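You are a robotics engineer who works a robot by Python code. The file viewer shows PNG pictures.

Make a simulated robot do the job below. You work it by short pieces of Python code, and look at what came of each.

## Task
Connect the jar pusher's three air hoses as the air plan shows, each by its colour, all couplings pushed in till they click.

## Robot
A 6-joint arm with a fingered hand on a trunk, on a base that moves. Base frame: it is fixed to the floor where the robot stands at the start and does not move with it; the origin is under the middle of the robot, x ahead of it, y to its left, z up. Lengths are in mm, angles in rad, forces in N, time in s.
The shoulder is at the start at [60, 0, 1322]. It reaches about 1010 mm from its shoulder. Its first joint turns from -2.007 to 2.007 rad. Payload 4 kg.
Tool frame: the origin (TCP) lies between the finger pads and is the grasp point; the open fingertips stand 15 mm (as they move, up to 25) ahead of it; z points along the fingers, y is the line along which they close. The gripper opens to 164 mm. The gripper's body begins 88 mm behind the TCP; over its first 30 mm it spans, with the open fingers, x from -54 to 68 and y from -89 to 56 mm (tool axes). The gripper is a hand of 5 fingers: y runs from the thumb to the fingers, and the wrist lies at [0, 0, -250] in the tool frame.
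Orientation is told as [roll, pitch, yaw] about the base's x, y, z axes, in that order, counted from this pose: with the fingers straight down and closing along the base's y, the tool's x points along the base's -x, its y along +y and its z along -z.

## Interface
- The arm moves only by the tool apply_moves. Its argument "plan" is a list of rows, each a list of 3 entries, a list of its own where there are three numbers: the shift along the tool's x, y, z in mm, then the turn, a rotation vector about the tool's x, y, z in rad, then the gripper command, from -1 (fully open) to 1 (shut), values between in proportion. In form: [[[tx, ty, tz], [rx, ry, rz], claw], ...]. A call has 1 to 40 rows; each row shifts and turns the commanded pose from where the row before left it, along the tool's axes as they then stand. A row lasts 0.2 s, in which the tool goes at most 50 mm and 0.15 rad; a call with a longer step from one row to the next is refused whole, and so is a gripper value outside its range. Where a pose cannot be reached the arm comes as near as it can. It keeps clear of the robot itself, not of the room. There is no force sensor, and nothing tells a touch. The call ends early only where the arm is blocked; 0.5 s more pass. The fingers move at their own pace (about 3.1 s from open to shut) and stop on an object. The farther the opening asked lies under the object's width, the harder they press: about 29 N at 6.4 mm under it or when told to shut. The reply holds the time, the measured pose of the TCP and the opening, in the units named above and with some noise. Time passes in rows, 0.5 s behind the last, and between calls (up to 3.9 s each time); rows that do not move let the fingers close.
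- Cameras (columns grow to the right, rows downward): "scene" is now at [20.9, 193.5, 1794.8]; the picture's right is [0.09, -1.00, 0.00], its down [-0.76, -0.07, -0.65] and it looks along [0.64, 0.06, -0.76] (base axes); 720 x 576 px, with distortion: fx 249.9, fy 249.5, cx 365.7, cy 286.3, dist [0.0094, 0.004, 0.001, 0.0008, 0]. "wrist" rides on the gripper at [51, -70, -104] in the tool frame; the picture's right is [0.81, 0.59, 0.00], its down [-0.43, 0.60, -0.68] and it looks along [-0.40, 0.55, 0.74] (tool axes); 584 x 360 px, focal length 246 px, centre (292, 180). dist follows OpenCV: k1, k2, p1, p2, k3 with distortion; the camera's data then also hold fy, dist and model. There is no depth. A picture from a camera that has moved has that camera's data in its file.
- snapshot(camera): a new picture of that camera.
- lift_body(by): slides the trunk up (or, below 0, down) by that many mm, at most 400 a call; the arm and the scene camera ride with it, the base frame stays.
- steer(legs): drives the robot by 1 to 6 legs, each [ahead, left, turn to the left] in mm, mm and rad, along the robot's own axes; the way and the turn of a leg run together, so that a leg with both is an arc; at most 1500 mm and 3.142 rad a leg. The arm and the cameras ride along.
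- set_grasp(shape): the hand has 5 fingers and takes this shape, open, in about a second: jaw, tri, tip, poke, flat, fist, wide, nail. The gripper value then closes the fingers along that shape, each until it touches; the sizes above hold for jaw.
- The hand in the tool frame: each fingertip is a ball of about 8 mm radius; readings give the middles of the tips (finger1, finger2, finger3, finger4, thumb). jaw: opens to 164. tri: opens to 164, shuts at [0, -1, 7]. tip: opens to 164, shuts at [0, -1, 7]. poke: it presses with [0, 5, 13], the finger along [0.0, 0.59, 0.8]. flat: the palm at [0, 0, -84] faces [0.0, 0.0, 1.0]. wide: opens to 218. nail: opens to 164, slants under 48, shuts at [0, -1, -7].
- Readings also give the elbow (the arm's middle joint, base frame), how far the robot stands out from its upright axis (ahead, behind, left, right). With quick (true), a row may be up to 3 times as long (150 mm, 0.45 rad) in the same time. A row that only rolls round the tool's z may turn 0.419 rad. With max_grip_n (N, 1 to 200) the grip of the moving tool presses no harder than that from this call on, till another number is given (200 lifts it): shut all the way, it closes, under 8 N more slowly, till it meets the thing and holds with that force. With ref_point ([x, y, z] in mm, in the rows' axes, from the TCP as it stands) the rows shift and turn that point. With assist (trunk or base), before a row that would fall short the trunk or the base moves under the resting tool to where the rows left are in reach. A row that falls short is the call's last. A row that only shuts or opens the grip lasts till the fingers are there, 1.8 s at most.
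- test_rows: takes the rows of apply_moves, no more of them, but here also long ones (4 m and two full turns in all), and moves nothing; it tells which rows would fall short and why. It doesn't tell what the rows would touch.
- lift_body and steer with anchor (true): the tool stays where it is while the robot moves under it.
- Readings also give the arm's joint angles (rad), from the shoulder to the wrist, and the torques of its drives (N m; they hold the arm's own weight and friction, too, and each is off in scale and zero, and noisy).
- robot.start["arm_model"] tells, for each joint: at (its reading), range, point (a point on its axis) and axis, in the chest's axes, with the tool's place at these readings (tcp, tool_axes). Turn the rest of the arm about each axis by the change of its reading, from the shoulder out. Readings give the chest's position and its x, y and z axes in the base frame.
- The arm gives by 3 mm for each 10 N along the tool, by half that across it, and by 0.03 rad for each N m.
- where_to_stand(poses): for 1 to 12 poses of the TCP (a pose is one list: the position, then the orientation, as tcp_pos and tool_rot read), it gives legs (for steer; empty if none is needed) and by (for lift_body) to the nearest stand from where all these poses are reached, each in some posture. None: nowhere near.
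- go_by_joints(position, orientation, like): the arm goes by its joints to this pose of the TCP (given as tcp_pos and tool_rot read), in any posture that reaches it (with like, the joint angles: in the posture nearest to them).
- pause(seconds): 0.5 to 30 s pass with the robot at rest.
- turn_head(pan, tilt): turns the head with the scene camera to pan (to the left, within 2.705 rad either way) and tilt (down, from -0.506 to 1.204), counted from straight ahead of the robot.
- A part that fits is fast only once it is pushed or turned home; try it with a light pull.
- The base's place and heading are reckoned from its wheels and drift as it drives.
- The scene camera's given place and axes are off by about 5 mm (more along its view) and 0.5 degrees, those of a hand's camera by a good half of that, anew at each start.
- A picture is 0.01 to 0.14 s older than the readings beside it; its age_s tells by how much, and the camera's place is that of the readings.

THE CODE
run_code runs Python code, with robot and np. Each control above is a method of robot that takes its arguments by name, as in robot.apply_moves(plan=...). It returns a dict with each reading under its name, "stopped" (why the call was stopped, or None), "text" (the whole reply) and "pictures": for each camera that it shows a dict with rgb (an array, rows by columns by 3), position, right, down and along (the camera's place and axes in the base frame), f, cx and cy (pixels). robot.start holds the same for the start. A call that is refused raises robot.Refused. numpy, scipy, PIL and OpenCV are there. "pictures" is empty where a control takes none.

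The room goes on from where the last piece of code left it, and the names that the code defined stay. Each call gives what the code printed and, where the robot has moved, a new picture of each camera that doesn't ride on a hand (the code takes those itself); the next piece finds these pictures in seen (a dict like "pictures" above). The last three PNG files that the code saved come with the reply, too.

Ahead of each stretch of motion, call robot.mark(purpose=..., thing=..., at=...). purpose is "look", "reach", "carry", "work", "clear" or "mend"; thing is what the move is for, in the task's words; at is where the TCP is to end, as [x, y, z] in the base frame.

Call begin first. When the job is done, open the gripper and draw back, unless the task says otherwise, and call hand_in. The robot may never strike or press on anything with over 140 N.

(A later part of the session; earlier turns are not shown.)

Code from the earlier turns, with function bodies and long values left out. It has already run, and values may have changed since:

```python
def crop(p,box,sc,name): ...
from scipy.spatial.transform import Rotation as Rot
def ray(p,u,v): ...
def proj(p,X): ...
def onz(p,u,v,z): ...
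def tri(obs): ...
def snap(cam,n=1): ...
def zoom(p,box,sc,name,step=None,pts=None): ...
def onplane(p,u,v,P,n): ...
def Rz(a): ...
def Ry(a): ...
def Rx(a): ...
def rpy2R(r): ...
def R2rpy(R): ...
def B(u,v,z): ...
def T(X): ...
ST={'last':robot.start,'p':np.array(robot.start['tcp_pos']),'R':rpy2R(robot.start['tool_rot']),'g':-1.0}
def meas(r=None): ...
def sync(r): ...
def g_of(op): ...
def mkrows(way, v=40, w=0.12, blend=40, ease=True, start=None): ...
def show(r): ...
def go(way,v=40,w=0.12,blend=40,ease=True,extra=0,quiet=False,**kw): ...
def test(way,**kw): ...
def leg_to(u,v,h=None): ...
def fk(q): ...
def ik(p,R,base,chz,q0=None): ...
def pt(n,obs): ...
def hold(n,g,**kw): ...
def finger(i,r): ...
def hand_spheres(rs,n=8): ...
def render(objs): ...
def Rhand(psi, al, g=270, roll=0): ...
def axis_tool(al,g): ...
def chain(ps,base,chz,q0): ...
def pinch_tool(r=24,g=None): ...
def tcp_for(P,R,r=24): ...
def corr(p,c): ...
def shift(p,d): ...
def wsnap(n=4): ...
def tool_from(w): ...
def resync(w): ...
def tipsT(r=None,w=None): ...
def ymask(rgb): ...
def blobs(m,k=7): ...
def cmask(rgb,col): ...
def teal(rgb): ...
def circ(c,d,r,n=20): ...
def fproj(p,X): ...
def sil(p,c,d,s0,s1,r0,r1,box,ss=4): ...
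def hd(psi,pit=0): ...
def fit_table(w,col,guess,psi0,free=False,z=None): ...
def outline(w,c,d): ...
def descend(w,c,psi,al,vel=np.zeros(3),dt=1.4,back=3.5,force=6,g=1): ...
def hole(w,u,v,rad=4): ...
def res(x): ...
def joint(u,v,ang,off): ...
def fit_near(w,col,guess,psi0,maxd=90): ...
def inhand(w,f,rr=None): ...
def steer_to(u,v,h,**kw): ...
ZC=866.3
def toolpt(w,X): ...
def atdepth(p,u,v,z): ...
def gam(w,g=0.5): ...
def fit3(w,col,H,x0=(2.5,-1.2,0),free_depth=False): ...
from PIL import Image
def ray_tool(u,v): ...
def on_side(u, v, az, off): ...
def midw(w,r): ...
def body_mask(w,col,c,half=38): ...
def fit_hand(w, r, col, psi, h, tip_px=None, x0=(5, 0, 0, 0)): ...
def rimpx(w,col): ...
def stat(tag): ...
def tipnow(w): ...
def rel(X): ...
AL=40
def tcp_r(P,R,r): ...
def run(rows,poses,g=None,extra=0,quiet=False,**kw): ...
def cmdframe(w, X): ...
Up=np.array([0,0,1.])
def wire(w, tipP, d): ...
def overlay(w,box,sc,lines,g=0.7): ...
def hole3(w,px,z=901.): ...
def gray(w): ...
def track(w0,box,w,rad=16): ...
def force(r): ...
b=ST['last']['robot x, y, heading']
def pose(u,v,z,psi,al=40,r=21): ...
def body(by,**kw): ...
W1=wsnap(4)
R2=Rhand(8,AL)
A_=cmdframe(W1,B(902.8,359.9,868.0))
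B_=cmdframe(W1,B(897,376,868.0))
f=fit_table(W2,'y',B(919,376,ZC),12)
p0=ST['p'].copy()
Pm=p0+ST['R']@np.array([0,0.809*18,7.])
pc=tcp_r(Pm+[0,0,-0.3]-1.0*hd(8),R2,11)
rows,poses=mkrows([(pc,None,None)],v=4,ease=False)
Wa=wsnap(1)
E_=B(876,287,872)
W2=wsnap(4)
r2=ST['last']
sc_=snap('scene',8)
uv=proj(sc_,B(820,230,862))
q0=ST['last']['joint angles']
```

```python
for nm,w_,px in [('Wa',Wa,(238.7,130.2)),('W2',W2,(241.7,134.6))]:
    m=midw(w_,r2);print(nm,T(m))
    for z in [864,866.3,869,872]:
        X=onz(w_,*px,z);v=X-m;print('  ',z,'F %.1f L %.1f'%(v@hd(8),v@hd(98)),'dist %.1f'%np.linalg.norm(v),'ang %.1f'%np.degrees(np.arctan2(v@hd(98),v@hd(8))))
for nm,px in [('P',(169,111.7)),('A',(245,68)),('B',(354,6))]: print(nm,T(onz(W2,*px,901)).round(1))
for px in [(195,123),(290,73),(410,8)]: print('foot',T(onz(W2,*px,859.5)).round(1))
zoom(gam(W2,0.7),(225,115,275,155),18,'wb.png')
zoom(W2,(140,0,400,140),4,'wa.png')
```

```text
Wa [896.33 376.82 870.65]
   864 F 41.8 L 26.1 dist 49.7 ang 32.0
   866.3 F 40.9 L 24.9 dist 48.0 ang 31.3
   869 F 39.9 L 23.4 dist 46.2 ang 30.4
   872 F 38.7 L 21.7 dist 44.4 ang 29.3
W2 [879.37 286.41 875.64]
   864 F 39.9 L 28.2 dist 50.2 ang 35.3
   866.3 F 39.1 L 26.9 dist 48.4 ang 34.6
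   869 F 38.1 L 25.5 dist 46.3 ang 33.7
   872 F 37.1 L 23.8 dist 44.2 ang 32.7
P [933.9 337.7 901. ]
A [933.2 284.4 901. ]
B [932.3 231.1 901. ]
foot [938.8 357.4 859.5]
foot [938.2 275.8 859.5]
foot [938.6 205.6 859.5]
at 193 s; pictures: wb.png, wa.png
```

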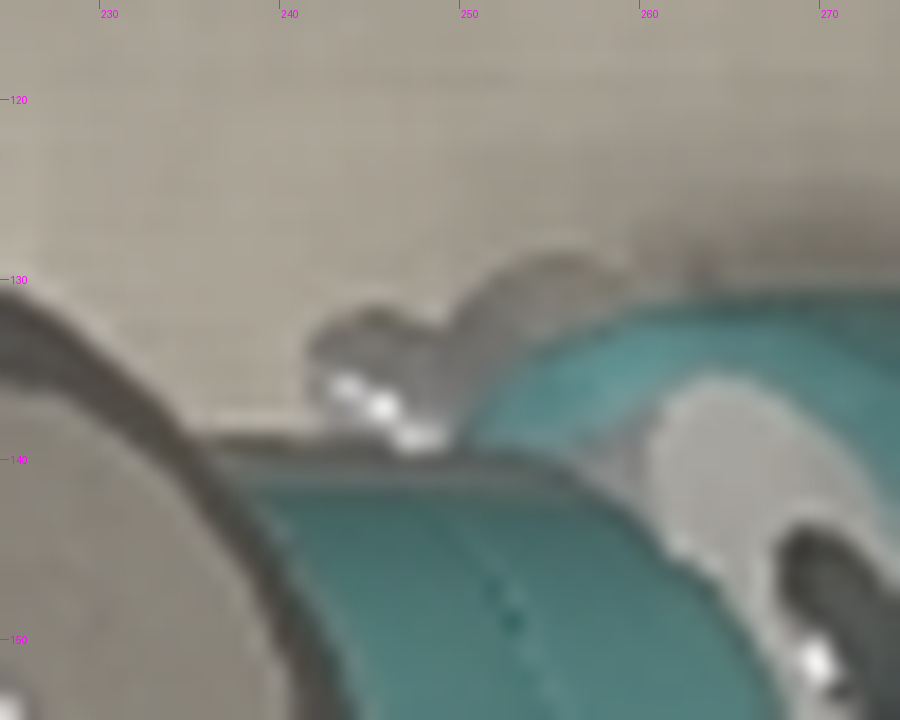

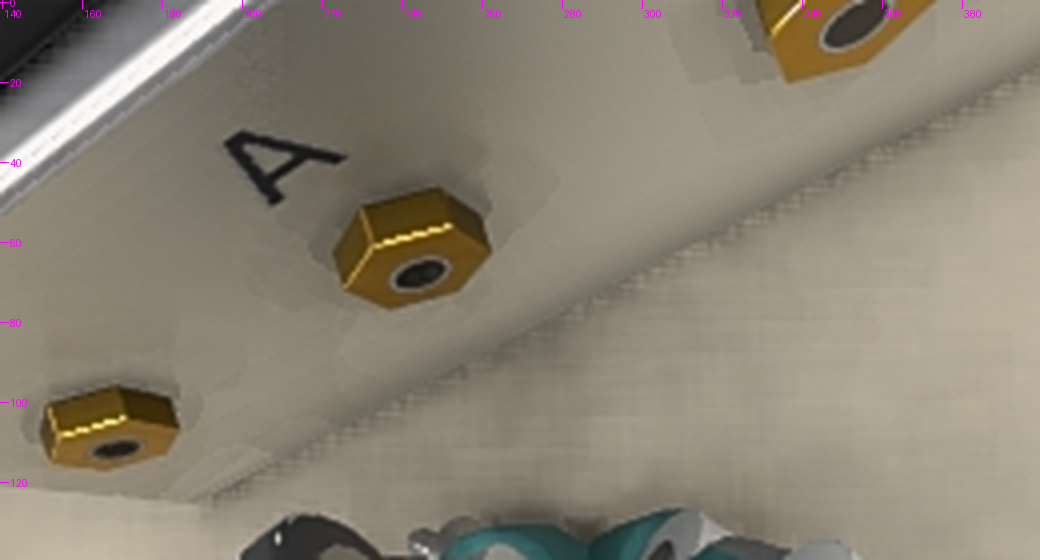

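```python
R3=Rhand(-35,AL)
pa=tcp_r(B(880,246,873),R3,11);pb=tcp_r(B(895,246,870.5),R3,11)
print(chain([(ST['p'],ST['R']),(pa,R3),(pb,R3),pose(897,246,869.5,0,r=15)],b,1354.8,ST['last']['joint angles']))
robot.mark(purpose='carry',thing='second yellow hose coupling toward valve port B',at=pb.tolist())
go([(pa,R3,None),(tcp_r(B(886,246,870.5),R3,11),R3,None),(pb,R3,None)],v=9,w=0.13,blend=5)
W3=wsnap(4);r3=ST['last'];print(np.round(r3['fingertips'],1).tolist(),T(midw(W3,r3)))
zoom(gam(W3,0.8),(190,70,370,250),5,'wb.png')
```

```text
[([0.05, 1.53, 0.0, 0.82, -0.95, 0.88, -1.12], 'minlim', 0.53, 'jump', 0.11, 'err', 0, 'elbow', [518.0, 124.0, 1332.0], 'wrist', [750.0, 337.0, 1076.0]), ([0.07, 1.58, 0.0, 0.72, -0.92, 0.9, -1.19], 'minlim', 0.51, 'jump', 0.01, 'err', 0, 'elbow', [520.0, 119.0, 1313.0], 'wrist', [765.0, 337.0, 1073.0]), ([0.15, 1.35, 0.0, 1.22, -1.62, 0.39, -1.0], 'minlim', 0.57, 'jump', 0.09, 'err', 0, 'elbow', [540.0, 96.0, 1393.0], 'wrist', [741.0, 246.0, 1074.0])]
t 195.5 stopped None | tcp(T) [892.94 245.46 882.  ] rpy [-0.697, 0.009, 1.093] open 6.0 | err [-3.96  0.79  0.42] [-0.007, 0.005, 0.0]
  q [0.072, 1.564, 0.0, 0.744, -0.922, 0.899, -1.185] tau [3.71, -30.81, 0.29, -12.36, -2.09, -0.25, -0.1] base [233.1, -126.4, 0.928] chest z 1353.6
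[[9.6, -3.0, 7.6], [9.4, 10.2, 8.0], [-4.8, 6.7, 4.7], [-11.2, -4.3, 5.6], [-0.5, -9.8, 5.3]] [890.94 245.85 870.27]
at 196 s; pictures: scene, wb.png
```

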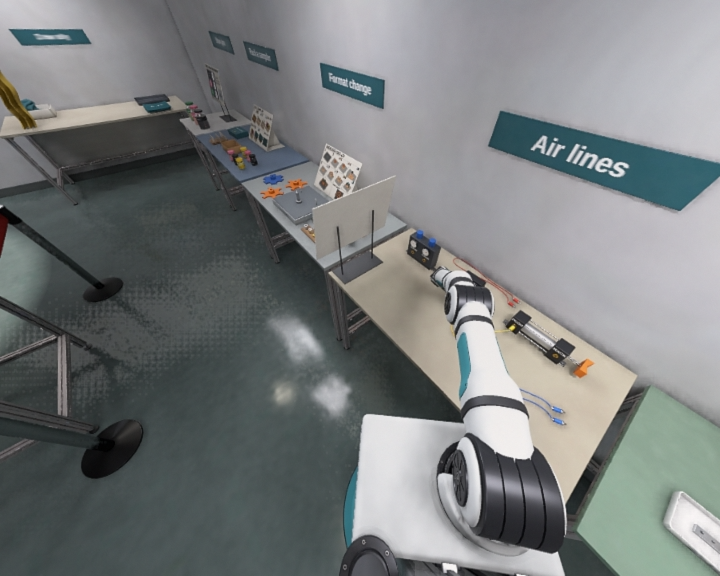

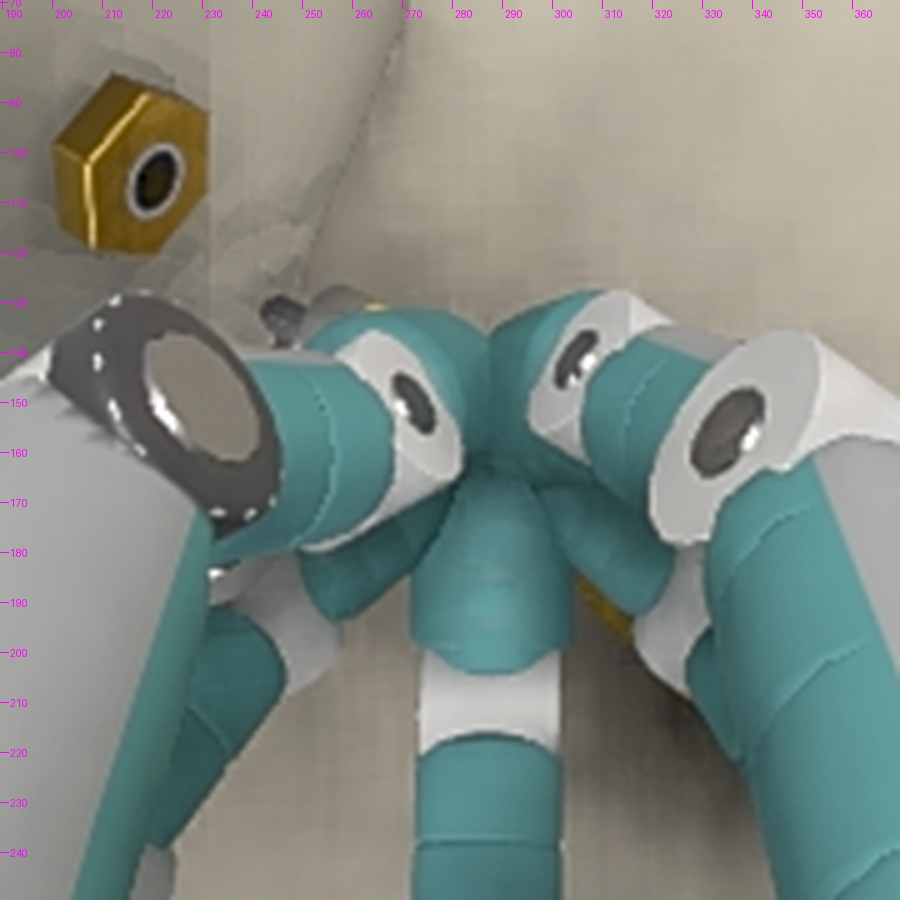

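```python
print('tip',T(onz(W3,241.7,131.3,ZC)))
obsB=[(W3,hole(W3,220.5,105.5,6)),(W2,np.array([354,6.]))]
for w_,px in obsB:
    print([T(onz(w_,*px,z)).round(1).tolist() for z in (897,899,901)])
R4=Rhand(0,AL)
pc=tcp_r(B(897,245,870.3),Rhand(-28,AL),16);pd=tcp_r(B(899.5,244.5,870.0),R4,16)
robot.mark(purpose='work',thing='second yellow hose coupling, grip behind the shoulder',at=pd.tolist())
rows,poses=mkrows([(pc,Rhand(-28,AL),None),(pd,R4,None)],v=6,w=0.09,blend=2)
run(rows,poses,g=g_of(16))
W4=wsnap(4);r4=ST['last'];print(np.round(r4['fingertips'],1).tolist(),T(midw(W4,r4)))
zoom(gam(W4,0.8),(230,80,350,210),7,'wb.png')
```

```text
tip [936.8  242.62 866.3 ]
[[934.8, 229.5, 897.0], [933.2, 229.1, 899.0], [931.7, 228.8, 901.0]]
[[934.4, 231.0, 897.0], [933.4, 231.0, 899.0], [932.3, 231.1, 901.0]]
t 197.9 stopped None | tcp(T) [896.93 242.9  885.1 ] rpy [-0.685, 0.011, 1.7] open 17.3 | err [-7.98 -1.6   1.42] [-0.013, 0.012, -0.004]
  q [0.161, 1.335, 0.0, 1.241, -1.588, 0.393, -1.031] tau [5.17, -33.19, 0.24, -16.33, -1.81, 1.41, -0.16] base [233.2, -126.4, 0.926] chest z 1352.4
[[16.2, -4.7, 6.5], [6.3, 16.6, 6.7], [-10.4, 12.6, 6.5], [-15.0, -5.1, 5.1], [0.0, -16.4, 6.3]] [891.43 245.56 869.57]
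at 198 s; pictures: scene, wb.png
```

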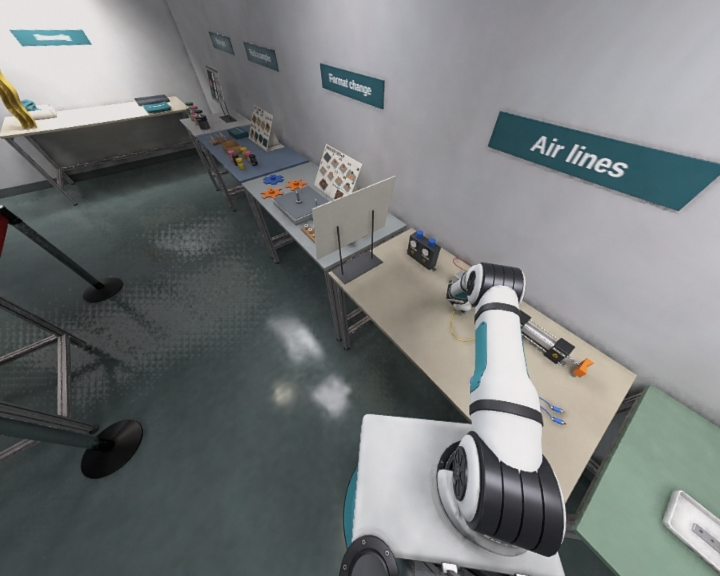

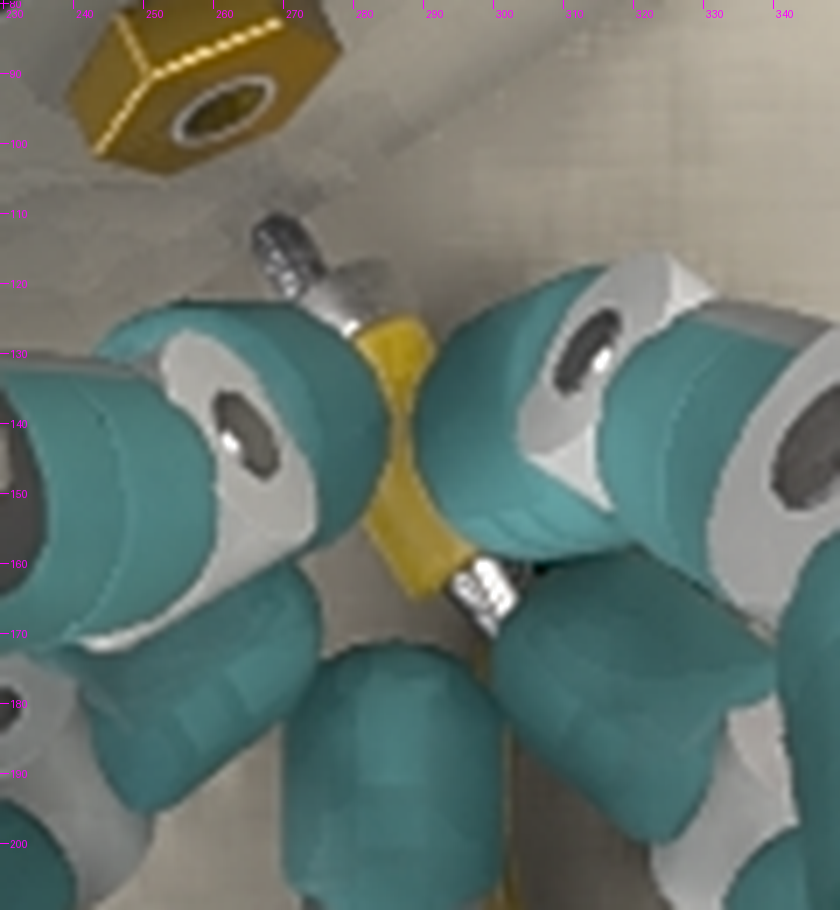

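```python
p_,R_=tool_from(W4);tp=np.array(r4['fingertips']);print('f2',T(p_+R_@tp[1]),'f3',T(p_+R_@tp[2]))
for nm,px in [('apex',(267.5,110.3)),('rimL',(289,165)),('coneend',(302.3,167.5)),('conebase',(296.5,161.3)),('frontR',(290,126))]: print(nm,T(onz(W4,*px,ZC)).round(1))
for nm,px in [('h',(299,174)),('h',(301.5,190)),('h',(302,207))]: print(nm,T(onz(W4,*px,863)).round(1))
tipP=onz(W4,267.5,110.3,ZC);rimP=onz(W4,297,160.5,ZC);d=(tipP-rimP)/np.linalg.norm(tipP-rimP);print(np.degrees(np.arctan2(*T(d)[1::-1])),np.linalg.norm(tipP-rimP))
L=wire(W4,tipP,d)
for i in (1,2):
    c=p_+R_@tp[i];v=c-W4['position'];v/=np.linalg.norm(v);cc=circ(c,v,8,24);L.append(fproj(W4,np.vstack([cc,cc[:1]])))
Image.fromarray(overlay(W4,(250,100,340,220),8,L)).save('wb.png')
obsB.append((W4,hole(W4,261.5,95.3,6)))
print([T(onz(W4,*obsB[-1][1],z)).round(1).tolist() for z in (897,899,901)])
```

```text
f2 [889.89 237.21 868.32] f3 [892.97 253.92 870.82]
apex [938.2 243.7 866.3]
rimL [902.2 247.4 866.3]
coneend [897.  240.5 866.3]
conebase [902.  242.  866.3]
frontR [922.4 235.4 866.3]
h [894.6 245.5 863. ]
h [885.  248.8 863. ]
h [875.3 253.8 863. ]
3.572994767590955 36.04462563621493
[[934.7, 232.4, 897.0], [933.9, 231.6, 899.0], [933.0, 230.9, 901.0]]
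at 198 s; pictures: wb.png
```

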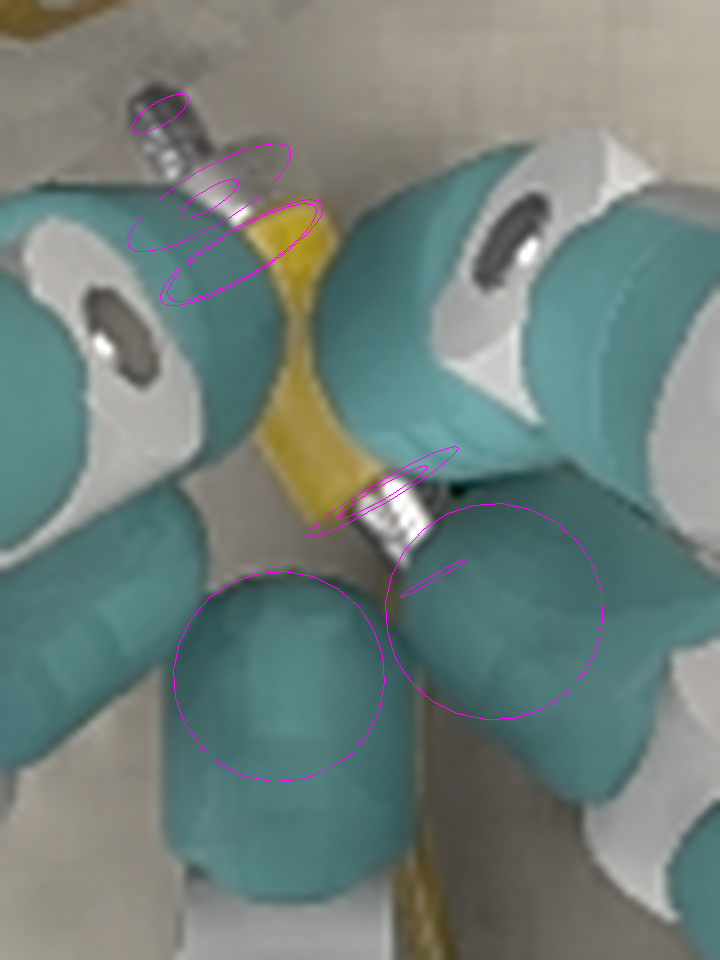

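```python
R4=Rhand(3,AL)
way=[(tcp_r(B(887.5,243.5,869.8),R4,20),R4,None),(tcp_r(B(888,240.3,869.0),R4,20),R4,None),(tcp_r(B(898.5,240.8,868.8),R4,20),R4,None)]
rows,poses=mkrows(way,v=7,w=0.1,blend=1,ease=False);print(len(rows))
run(rows,poses,g=[g_of(16)]+[g_of(24)]*(len(rows)-1))
W5=wsnap(4);r5=ST['last'];print(np.round(r5['fingertips'],1).tolist(),T(midw(W5,r5)))
f=fit_table(W5,'y',B(913,242,ZC),5);print(T(f[0]),f[1:3],inhand(W5,f))
zoom(gam(W5,0.8),(230,80,350,210),7,'wb.png',pts=outline(W5,f[0],hd(f[1])))
```

```text
4
t 199.2 stopped None | tcp(T) [909.07 240.88 886.2 ] rpy [-0.7, 0.003, 1.755] open 24.8 | err [ 2.69 -0.34  1.64] [-0.003, -0.002, -0.001]
  q [0.185, 1.332, 0.0, 1.248, -1.724, 0.354, -0.962] tau [-0.34, -25.92, 0.48, -7.73, -0.26, 0.39, 0.01] base [233.3, -126.4, 0.926] chest z 1352.5
[[19.0, -6.1, 7.4], [13.0, 13.3, 6.1], [-13.1, 17.3, 6.5], [-17.7, -5.4, 5.4], [0.6, -20.3, 6.3]] [902.11 242.03 871.7 ]
[912.5  243.35 866.3 ] (np.float64(9.83886545312317), np.float64(10.1)) {'ahead_of_rear': 0.2, 'left': -0.5, 'tipz': 871.7}
at 199 s; pictures: scene, wb.png
```

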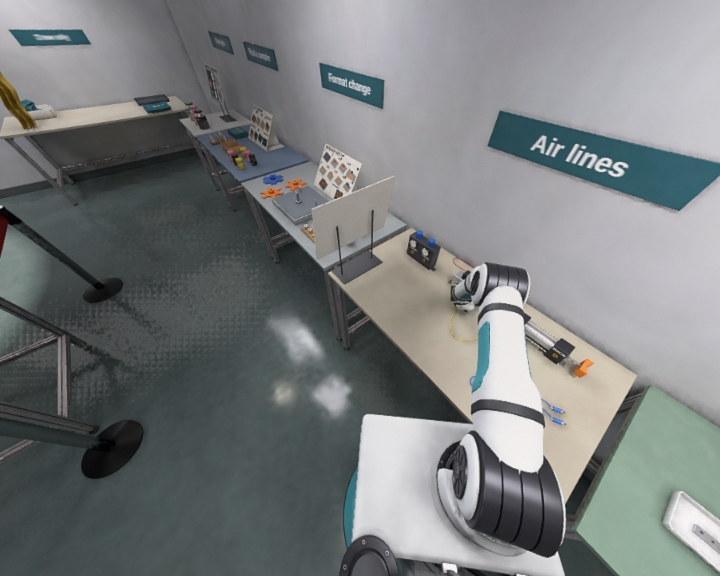

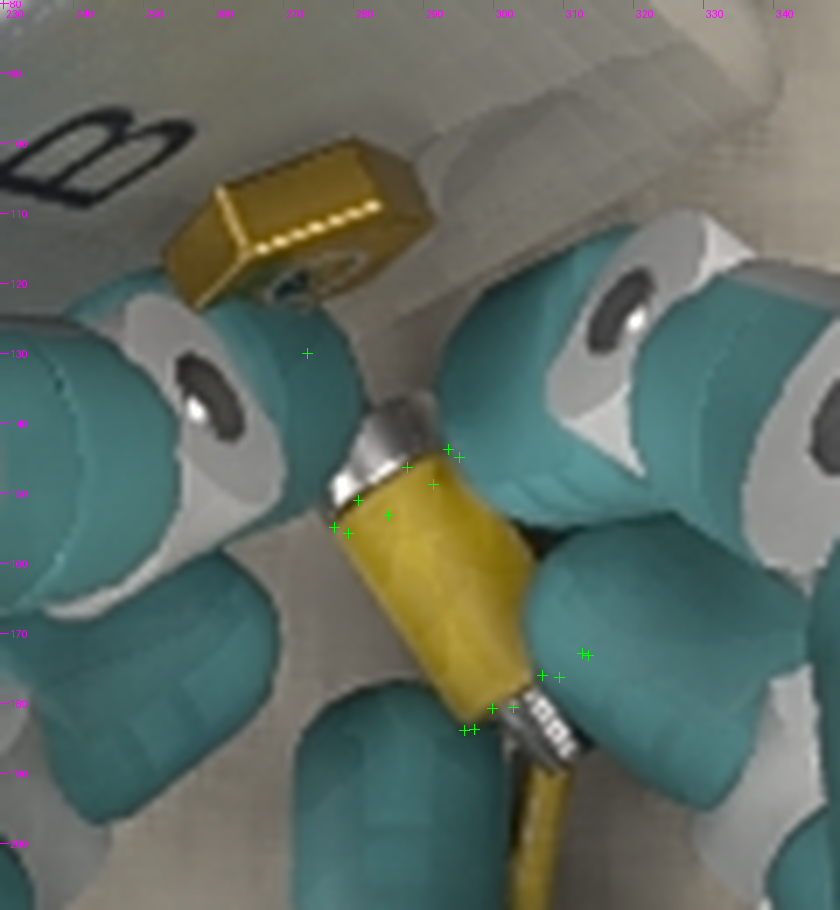

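```python
R5=Rhand(8,AL);G_=B(892.4,239.4,867.3)
robot.mark(purpose='reach',thing='second yellow hose coupling',at=tcp_r(G_,R5,15).tolist())
Pn=ST['p']+ST['R']@np.array([0,0.809*20,7.])
def seq(steps,**kw):
    # steps: (tcp,R,g), one row each
    rows=[];poses=[];pp,RR=ST['p'],ST['R']
    for p,R,g in steps:
        p=pp if p is None else np.array(p,float);R=RR if R is None else R
        rows.append([(RR.T@(p-pp)).tolist(),Rot.from_matrix(RR.T@R).as_rotvec().tolist(),g]);poses.append((p,R,g));pp,RR=p,R
    return run(rows,poses,**kw)
seq([(tcp_r(Pn-hd(8)*1.0,ST['R'],23.5),None,g_of(31)),(tcp_r(G_+Up*1.0,R5,23.5),R5,g_of(31)),(tcp_r(G_,R5,21),R5,g_of(24))])
W2=wsnap(1);r2=ST['last'];print(np.round(r2['fingertips'],1).tolist())
f2=fit_table(W2,'y',f[0],f[1]);ih=inhand(W2,f2);print(T(f2[0]),f2[1:3],ih)
zoom(gam(W2,0.8),(230,80,350,210),7,'wa.png',pts=outline(W2,f2[0],hd(f2[1])))
if -8<ih['ahead_of_rear']<-3.5 and ih['tipz']<870.8 and abs(ih['left'])<2 and abs(f2[1]-8)<12:
    seq([(tcp_r(G_,R5,17.5),None,g_of(10)),(None,None,g_of(10))],max_grip_n=14)
    Wa=wsnap(1);ra=ST['last'];print(np.round(ra['fingertips'],1).tolist())
    zoom(gam(Wa,0.8),(230,80,350,210),7,'wb.png')
```

```text
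t 200.3 stopped None | tcp(T) [900.74 239.67 883.  ] rpy [-0.695, 0.008, 1.846] open 27.0 | err [-0.09 -0.91 -0.58] [-0.009, 0.001, 0.003]
  q [0.199, 1.311, 0.0, 1.304, -1.943, 0.312, -0.827] tau [1.19, -28.97, 0.33, -8.84, -0.3, 1.13, -0.09] base [233.3, -126.4, 0.926] chest z 1352.4
[[7.9, -2.6, -0.2], [10.0, 8.6, 0.2], [-9.3, 9.5, 3.1], [-8.3, -4.1, 0.2], [1.2, -11.9, 2.3]]
[950.19 244.18 866.3 ] (np.float64(65.38155504433851), np.float64(358.4)) {'ahead_of_rear': -14.9, 'left': -45.8, 'tipz': 877.7}
at 200 s; pictures: scene, wa.png
```

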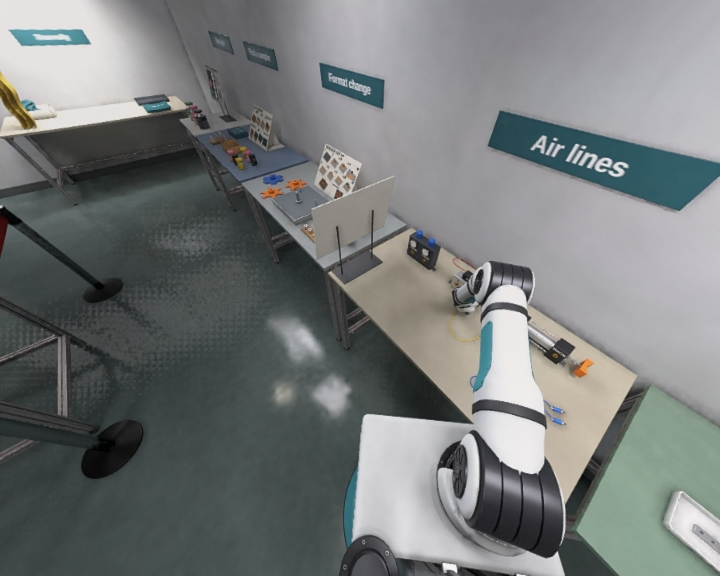

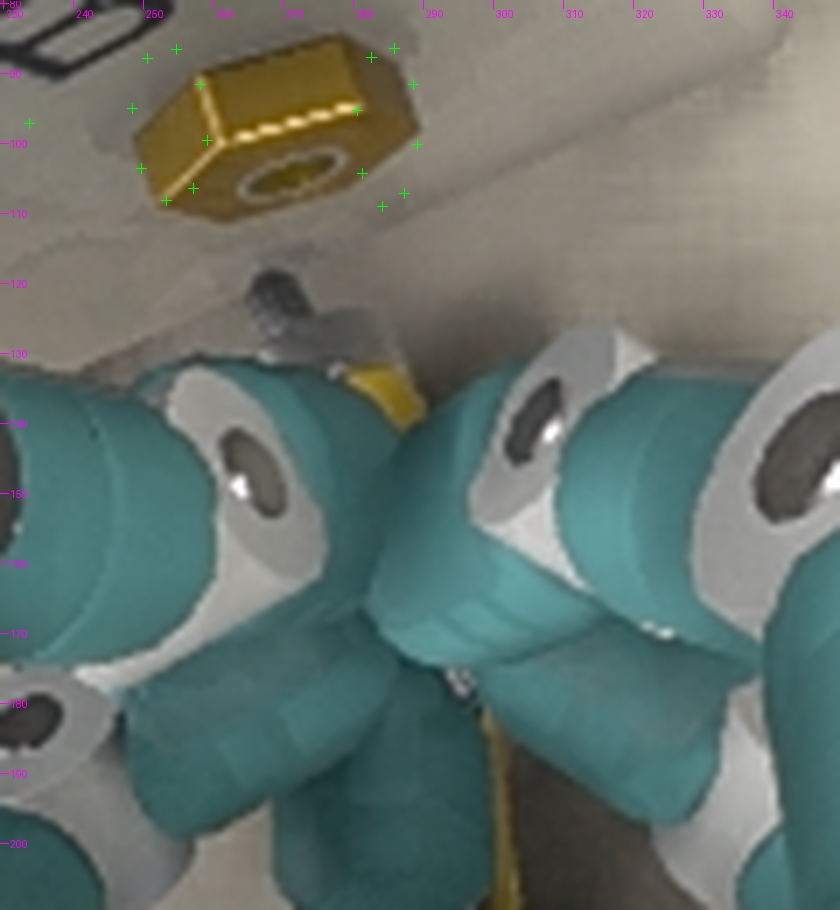

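```python
def pause(s):
    r=robot.pause(seconds=s);ST['last']=r;show(r);return r
pause(1.2)
W2=wsnap(3);r2=ST['last'];print(np.round(r2['fingertips'],1).tolist())
f2=fit_table(W2,'y',f[0],f[1]);ih=inhand(W2,f2);print(T(f2[0]),f2[1:3],ih)
zoom(gam(W2,0.8),(230,80,350,210),7,'wa.png',pts=outline(W2,f2[0],hd(f2[1])))
```

```text
t 202.3 stopped None | tcp(T) [903.06 241.18 884.9 ] rpy [-0.697, 0.008, 1.845] open 26.0 | err [2.23 0.59 1.32] [-0.008, -0.001, 0.002]
  q [0.201, 1.311, 0.0, 1.302, -1.939, 0.312, -0.831] tau [-0.52, -25.71, 0.37, -6.54, -0.12, 0.46, -0.09] base [233.3, -126.4, 0.926] chest z 1352.5
[[19.6, -5.9, 6.8], [11.6, 16.6, 6.6], [-12.5, 16.3, 5.4], [-18.6, -5.8, 6.5], [-0.5, -19.2, 6.3]]
[912.61 243.69 866.3 ] (np.float64(15.919134131997776), np.float64(18.6)) {'ahead_of_rear': -6.2, 'left': -1.5, 'tipz': 869.3}
at 202 s; pictures: scene, wa.png
```

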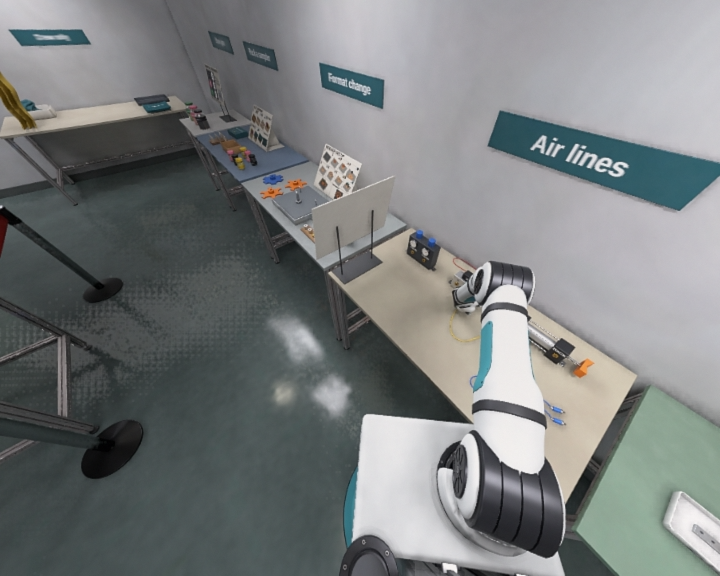

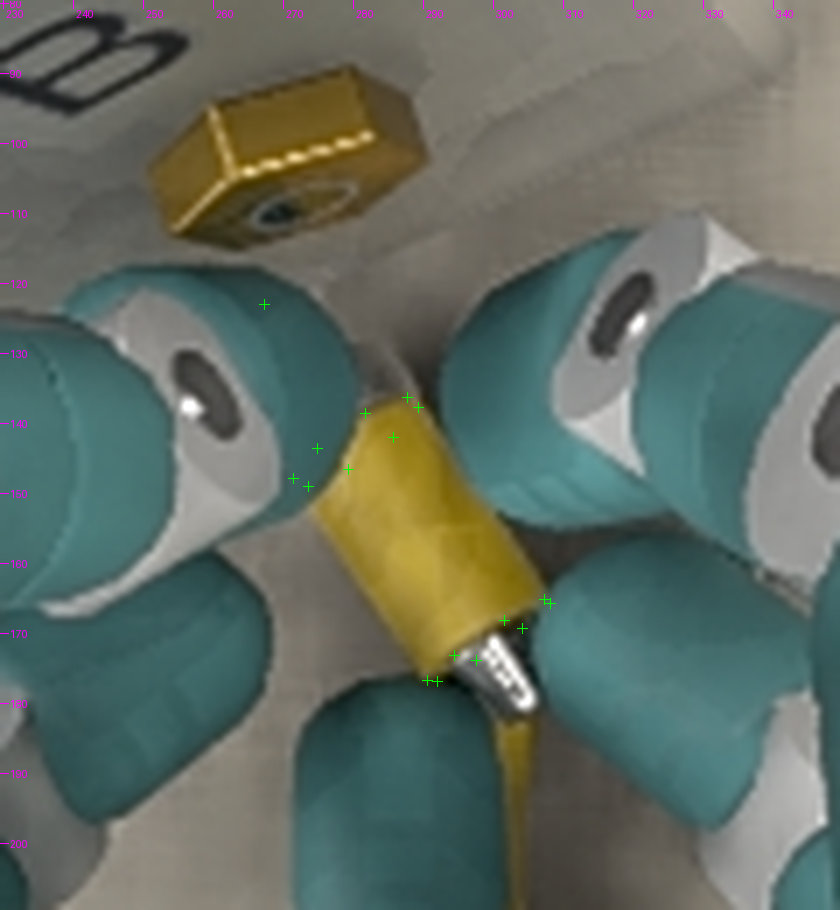

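```python
R5=Rhand(12,AL);G2=G_-hd(12)*0.7-hd(102)*0.7
robot.mark(purpose='reach',thing='second yellow hose coupling',at=tcp_r(G2,R5,17).tolist())
seq([(tcp_r(G2,R5,17),R5,g_of(10)),(None,None,g_of(10))],max_grip_n=14)
Wa=wsnap(1);ra=ST['last'];print(np.round(ra['fingertips'],1).tolist())
HB=B(930.3,229.5,897.5);dB=hd(-0.5);RinB=Rhand(-0.5,AL);PT=np.array([0.,11.7,7.3])
ppre=HB-dB*53+Up*4.5-RinB@PT
robot.mark(purpose='carry',thing='second yellow hose coupling to valve port B',at=ppre.tolist())
go([(ST['p']-11*hd(8)+Up*9,None,None),(ppre-dB*2,RinB,None),(ppre,RinB,None)],v=12,w=0.1,blend=8,extra=1)
Wb=wsnap(6);rb=ST['last'];print(np.round(rb['fingertips'],1).tolist(),T(midw(Wb,rb)))
zoom(gam(Wa,0.8),(230,80,350,210),7,'wa.png')
zoom(gam(Wb,0.8),(235,80,335,190),8,'wb.png')
```

```text
t 203.3 stopped None | tcp(T) [899.32 240.37 881.4 ] rpy [-0.7, 0.007, 1.913] open 14.1 | err [ 1.55  0.54 -0.1 ] [-0.006, -0.004, -0.0]
  q [0.215, 1.306, 0.0, 1.33, -2.149, 0.288, -0.686] tau [0.08, -26.74, 0.5, -7.66, -0.13, 0.76, -0.11] base [233.3, -126.4, 0.926] chest z 1352.4
[[11.4, -4.2, 4.6], [9.1, 10.5, 5.4], [-10.4, 11.6, 5.8], [-10.3, -3.1, 4.5], [-0.2, -12.4, 4.1]]
t 205.2 stopped None | tcp(T) [883.53 230.17 916.5 ] rpy [-0.7, 0.002, 1.697] open 11.1 | err [1.95 0.24 1.39] [-0.002, -0.002, 0.002]
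  q [0.162, 1.213, 0.0, 1.41, -1.752, 0.405, -0.857] tau [-0.15, -26.97, 0.48, -7.62, -0.23, 0.52, -0.14] base [233.3, -126.4, 0.926] chest z 1352.5
[[12.9, -3.3, 6.3], [7.8, 10.8, 6.4], [-8.0, 10.7, 6.3], [-13.8, -4.5, 6.9], [0.6, -13.3, 5.7]] [881.47 230.32 904.33]
at 205 s; pictures: scene, wa.png, wb.png
```

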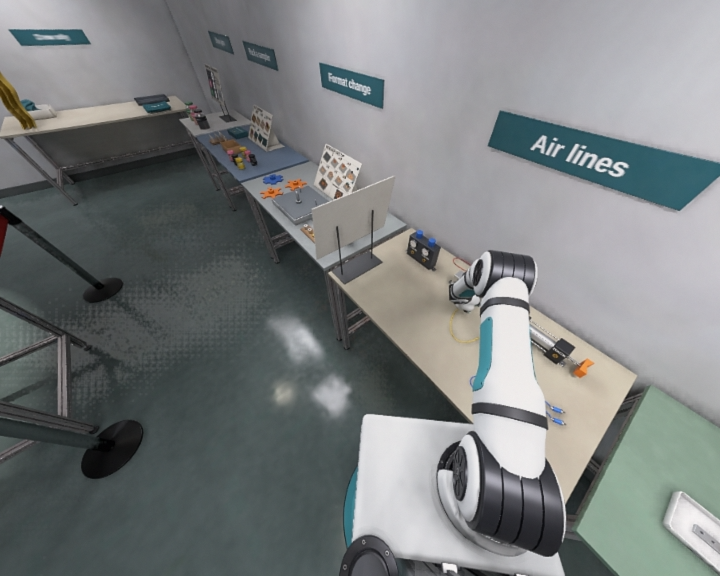

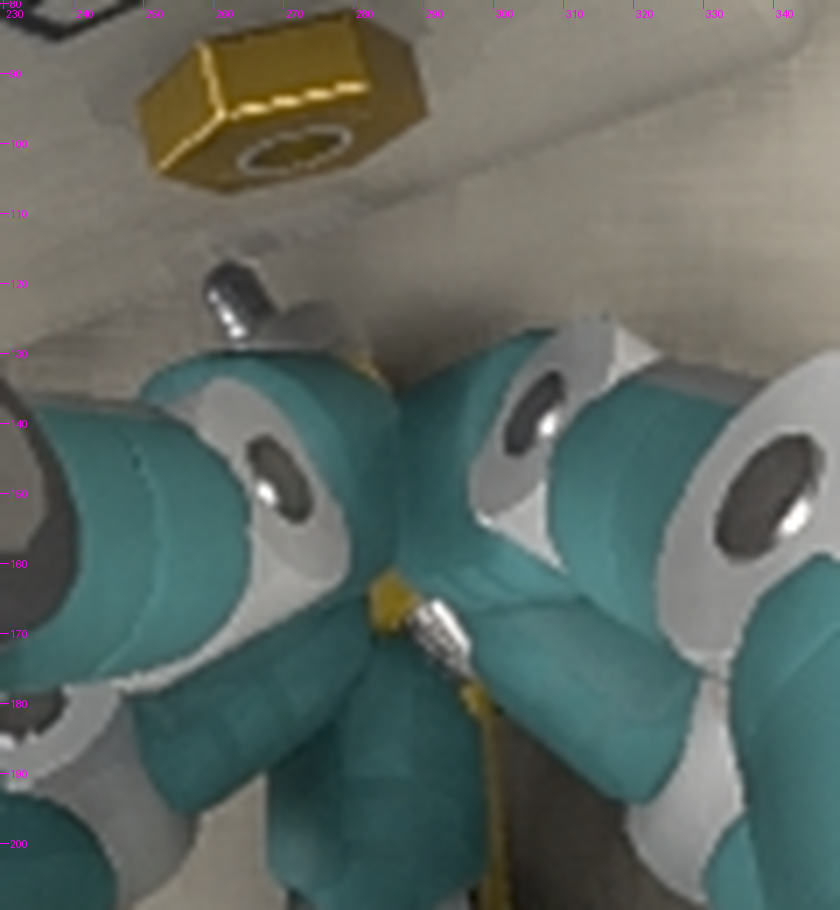

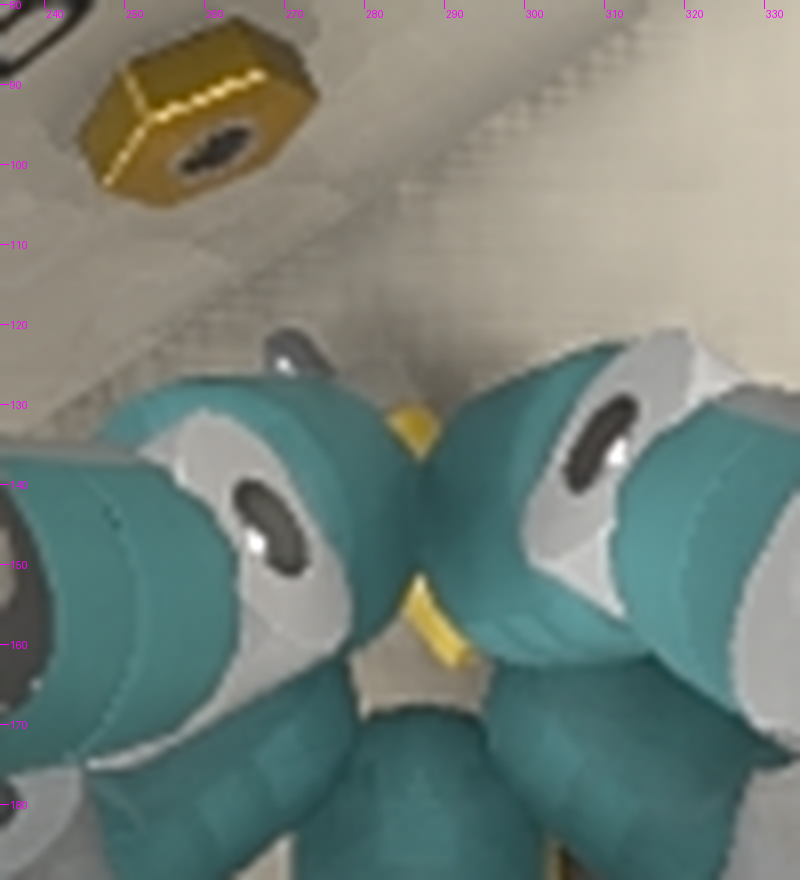

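```python
for z in [866.3,880,890]:
    a_=onz(Wb,268.7,120.7,z);b_=onz(Wb,292,162.7,z);print(z,T(a_).round(1),T(b_).round(1),np.linalg.norm(a_-b_).round(1))
zoom(gam(Wb,0.8),(220,80,380,300),4,'wb.png')
sc_=snap('scene',8);uv=proj(sc_,B(820,230,862));zoom(sc_,(uv[0]-50,uv[1]-50,uv[0]+70,uv[1]+40),9,'wa.png',pts=proj(sc_,[B(u,v,862) for u in (700,800,900) for v in (100,200,300)]))
```

```text
866.3 [931.  245.8 866.3] [894.1 244.1 866.3] 37.0
880 [926.3 240.4 880. ] [892.3 238.9 880. ] 34.0
890 [922.8 236.4 890. ] [891. 235. 890.] 31.9
at 205 s; pictures: wb.png, wa.png
```

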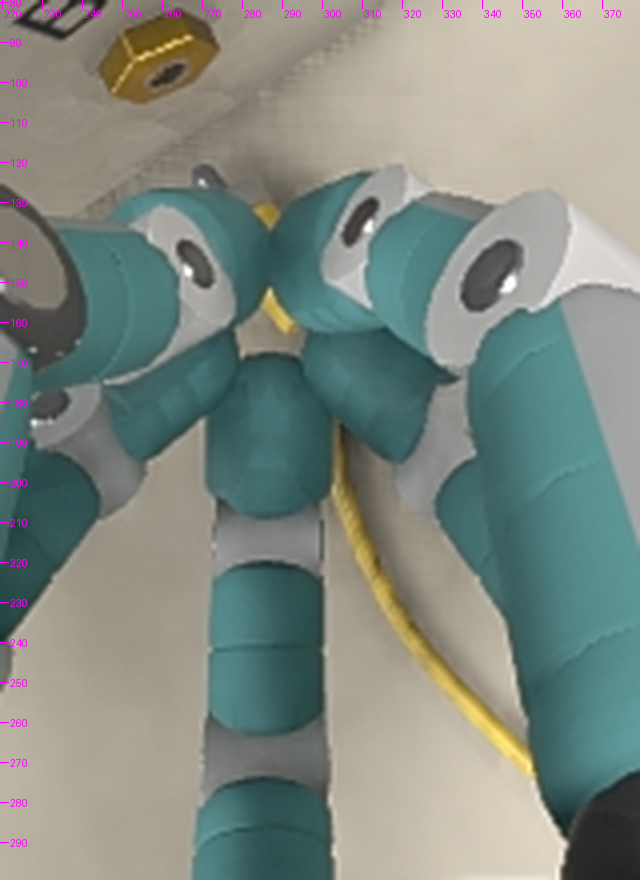

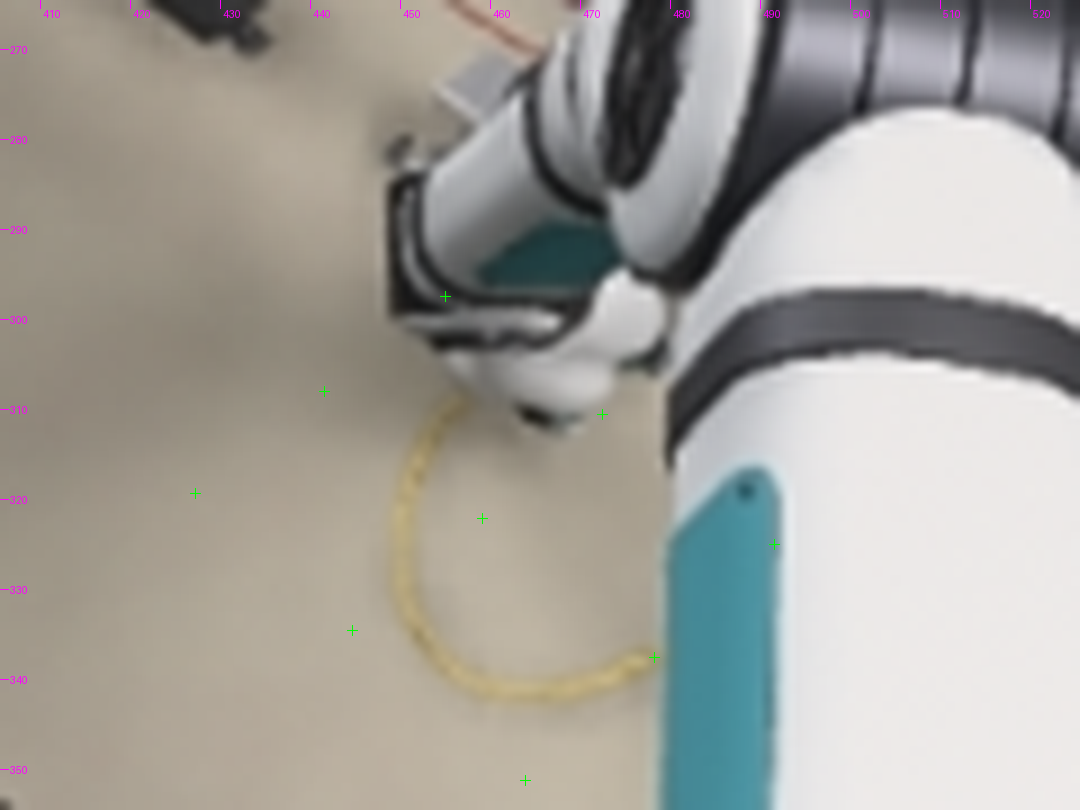

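```python
for px,z in [((304,190),863),((305.5,207),862),((312,225),861.5),((322,241),861.5)]: print(T(onz(Wb,*px,z)).round(1))
R1=Rhand(-14,AL);P1=B(884,229,884)
robot.mark(purpose='mend',thing='second yellow hose coupling',at=tcp_r(P1,R1,18).tolist())
rows,poses=mkrows([(tcp_r(P1,R1,18),R1,None)],v=12,w=0.11)
run(rows,poses,g=g_of(20))
W1=wsnap(4);r1=ST['last'];print(np.round(r1['fingertips'],1).tolist(),T(midw(W1,r1)))
zoom(gam(W1,0.8),(230,100,350,230),7,'wb.png')
```

```text
[871.7 246.6 863. ]
[859.5 252.3 862. ]
[844.7 254.3 861.5]
[830.5 252.8 861.5]
t 206.7 stopped None | tcp(T) [891.55 227.58 899.1 ] rpy [-0.696, 0.007, 1.463] open 20.7 | err [1.1  0.19 0.38] [-0.007, 0.003, 0.004]
  q [0.129, 1.316, 0.0, 1.23, -1.367, 0.546, -1.033] tau [-0.76, -26.97, 0.33, -8.35, -0.47, 0.5, -0.09] base [233.3, -126.4, 0.926] chest z 1352.5
[[17.1, -5.4, 6.0], [11.1, 14.3, 7.1], [-11.3, 15.2, 7.9], [-16.9, -5.5, 7.6], [0.2, -18.2, 5.4]] [886.3  228.17 884.  ]
at 207 s; pictures: scene, wb.png
```

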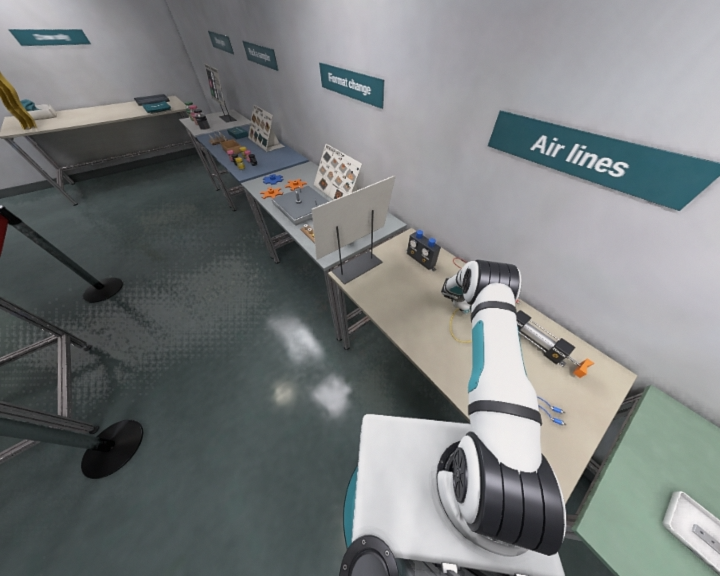

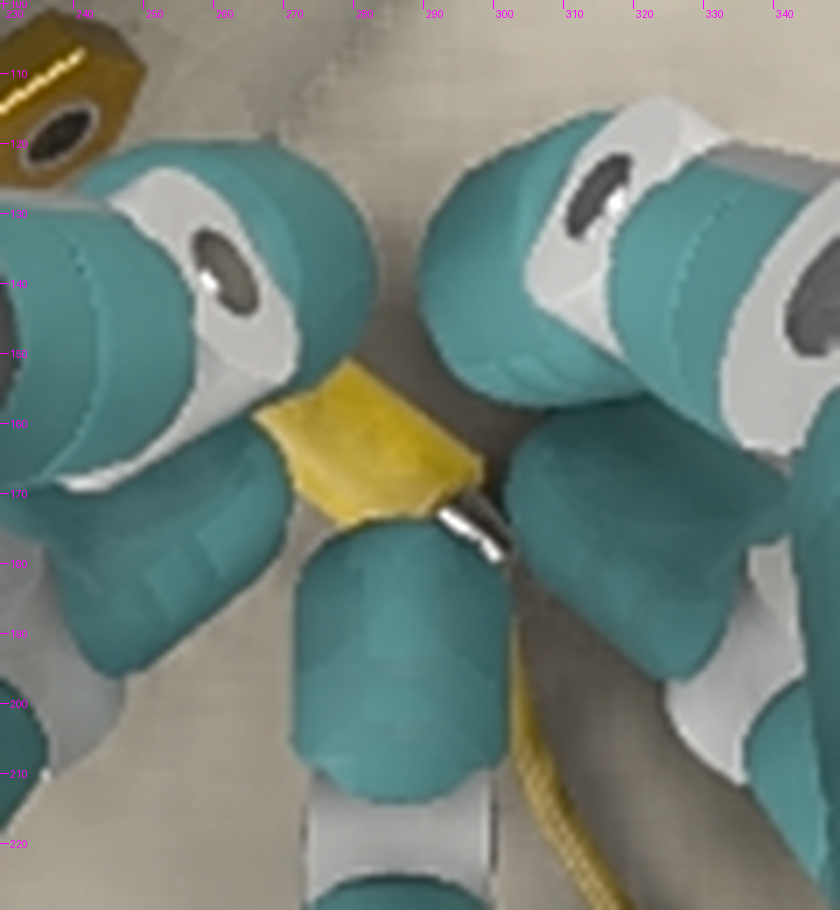

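```python
f=fit_table(W1,'y',onz(W1,280,162,ZC),13);print(T(f[0]),f[1:3],'rim',T(f[0]-hd(f[1])*10.65))
for px,z in [((301,180.5),866),((303,192),864.5),((305,210),863),((316,228),861.5)]: print(T(onz(W1,*px,z)).round(1))
Image.fromarray(overlay(W1,(240,120,340,230),8,wire(W1,f[0]+hd(f[1])*25.8,hd(f[1])))).save('wb.png')
```

```text
[902.58 238.11 866.3 ] (np.float64(14.09822908198635), np.float64(55.9)) rim [892.25 235.51 866.3 ]
[887.1 235.5 866. ]
[880.5 240.2 864.5]
[870.2 248.1 863. ]
[855.8 250.8 861.5]
at 207 s; pictures: wb.png
```

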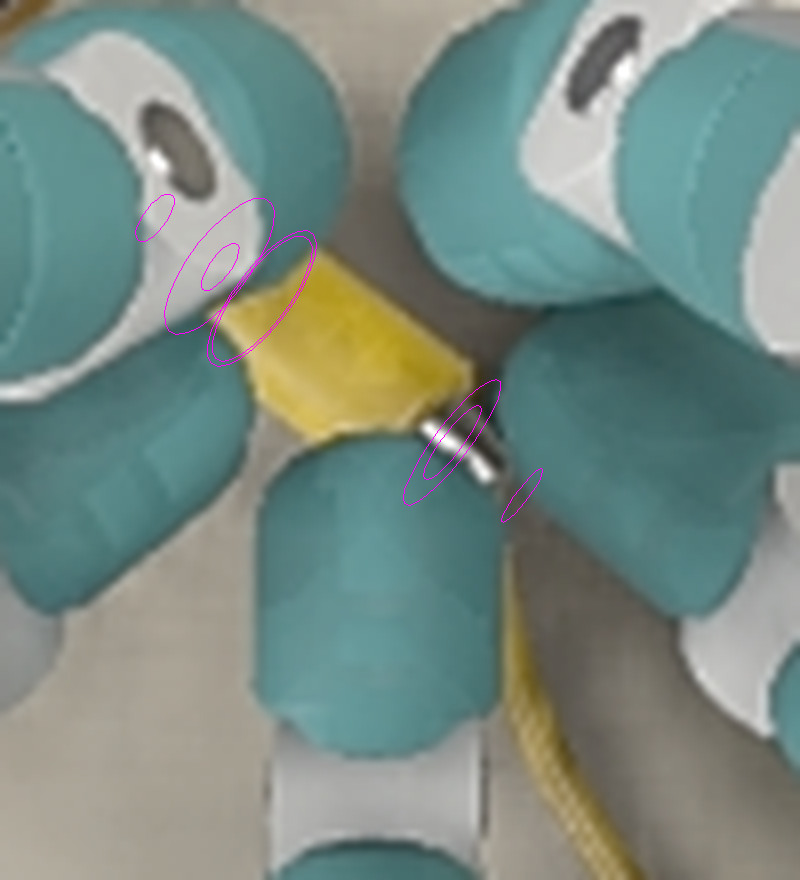

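```python
R2=Rhand(-16,AL);G_=B(881.5,238.6,867.7)
robot.mark(purpose='reach',thing='second yellow hose coupling',at=tcp_r(G_,R2,11).tolist())
go([(tcp_r(G_+Up*8,R2,18),R2,None),(tcp_r(G_,R2,18),R2,None)],v=9,w=0.1,blend=3)
W2=wsnap(1);r2=ST['last'];print(np.round(r2['fingertips'],1).tolist(),T(midw(W2,r2)))
zoom(gam(W2,0.8),(230,100,350,230),7,'wa.png')
def close_on(G,R,g=4,back=1.0,psi=0):
    pc=tcp_r(G+[0,0,-0.3]-back*hd(psi),R,11)
    rows,poses=mkrows([(pc,R,None)],v=4,ease=False)
    return run(rows,poses,g=g_of(g),extra=2,max_grip_n=14)
close_on(G_,R2,psi=-16)
Wa=wsnap(2);ra=ST['last'];print(np.round(ra['fingertips'],1).tolist())
zoom(gam(Wa,0.8),(220,90,350,220),7,'wb.png')
```

```text
t 208.0 stopped None | tcp(T) [888.99 236.3  883.3 ] rpy [-0.7, 0.004, 1.428] open 20.7 | err [ 1.09 -0.47  0.88] [-0.004, -0.001, 0.003]
  q [0.108, 1.375, 0.0, 1.154, -1.311, 0.581, -1.047] tau [0.36, -27.33, 0.47, -7.39, -0.39, 0.46, -0.06] base [233.3, -126.4, 0.926] chest z 1352.5
[[17.1, -5.4, 6.0], [9.4, 13.4, 6.9], [-10.9, 13.9, 6.1], [-16.9, -5.5, 7.6], [0.2, -18.2, 5.4]] [884.96 239.04 869.04]
t 209.1 stopped None | tcp(T) [883.63 239.24 879.2 ] rpy [-0.698, 0.004, 1.429] open 8.9 | err [0.86 1.   0.72] [-0.004, 0.001, 0.004]
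  q [0.101, 1.379, 0.0, 1.159, -1.323, 0.583, -1.025] tau [0.28, -25.9, 0.33, -7.39, -0.26, 0.43, -0.13] base [233.3, -126.4, 0.926] chest z 1352.5
[[10.2, -3.4, 6.4], [7.5, 8.2, 6.4], [-7.8, 8.2, 5.8], [-10.9, -4.0, 6.7], [0.4, -10.7, 5.3]]
at 209 s; pictures: scene, wa.png, wb.png
```

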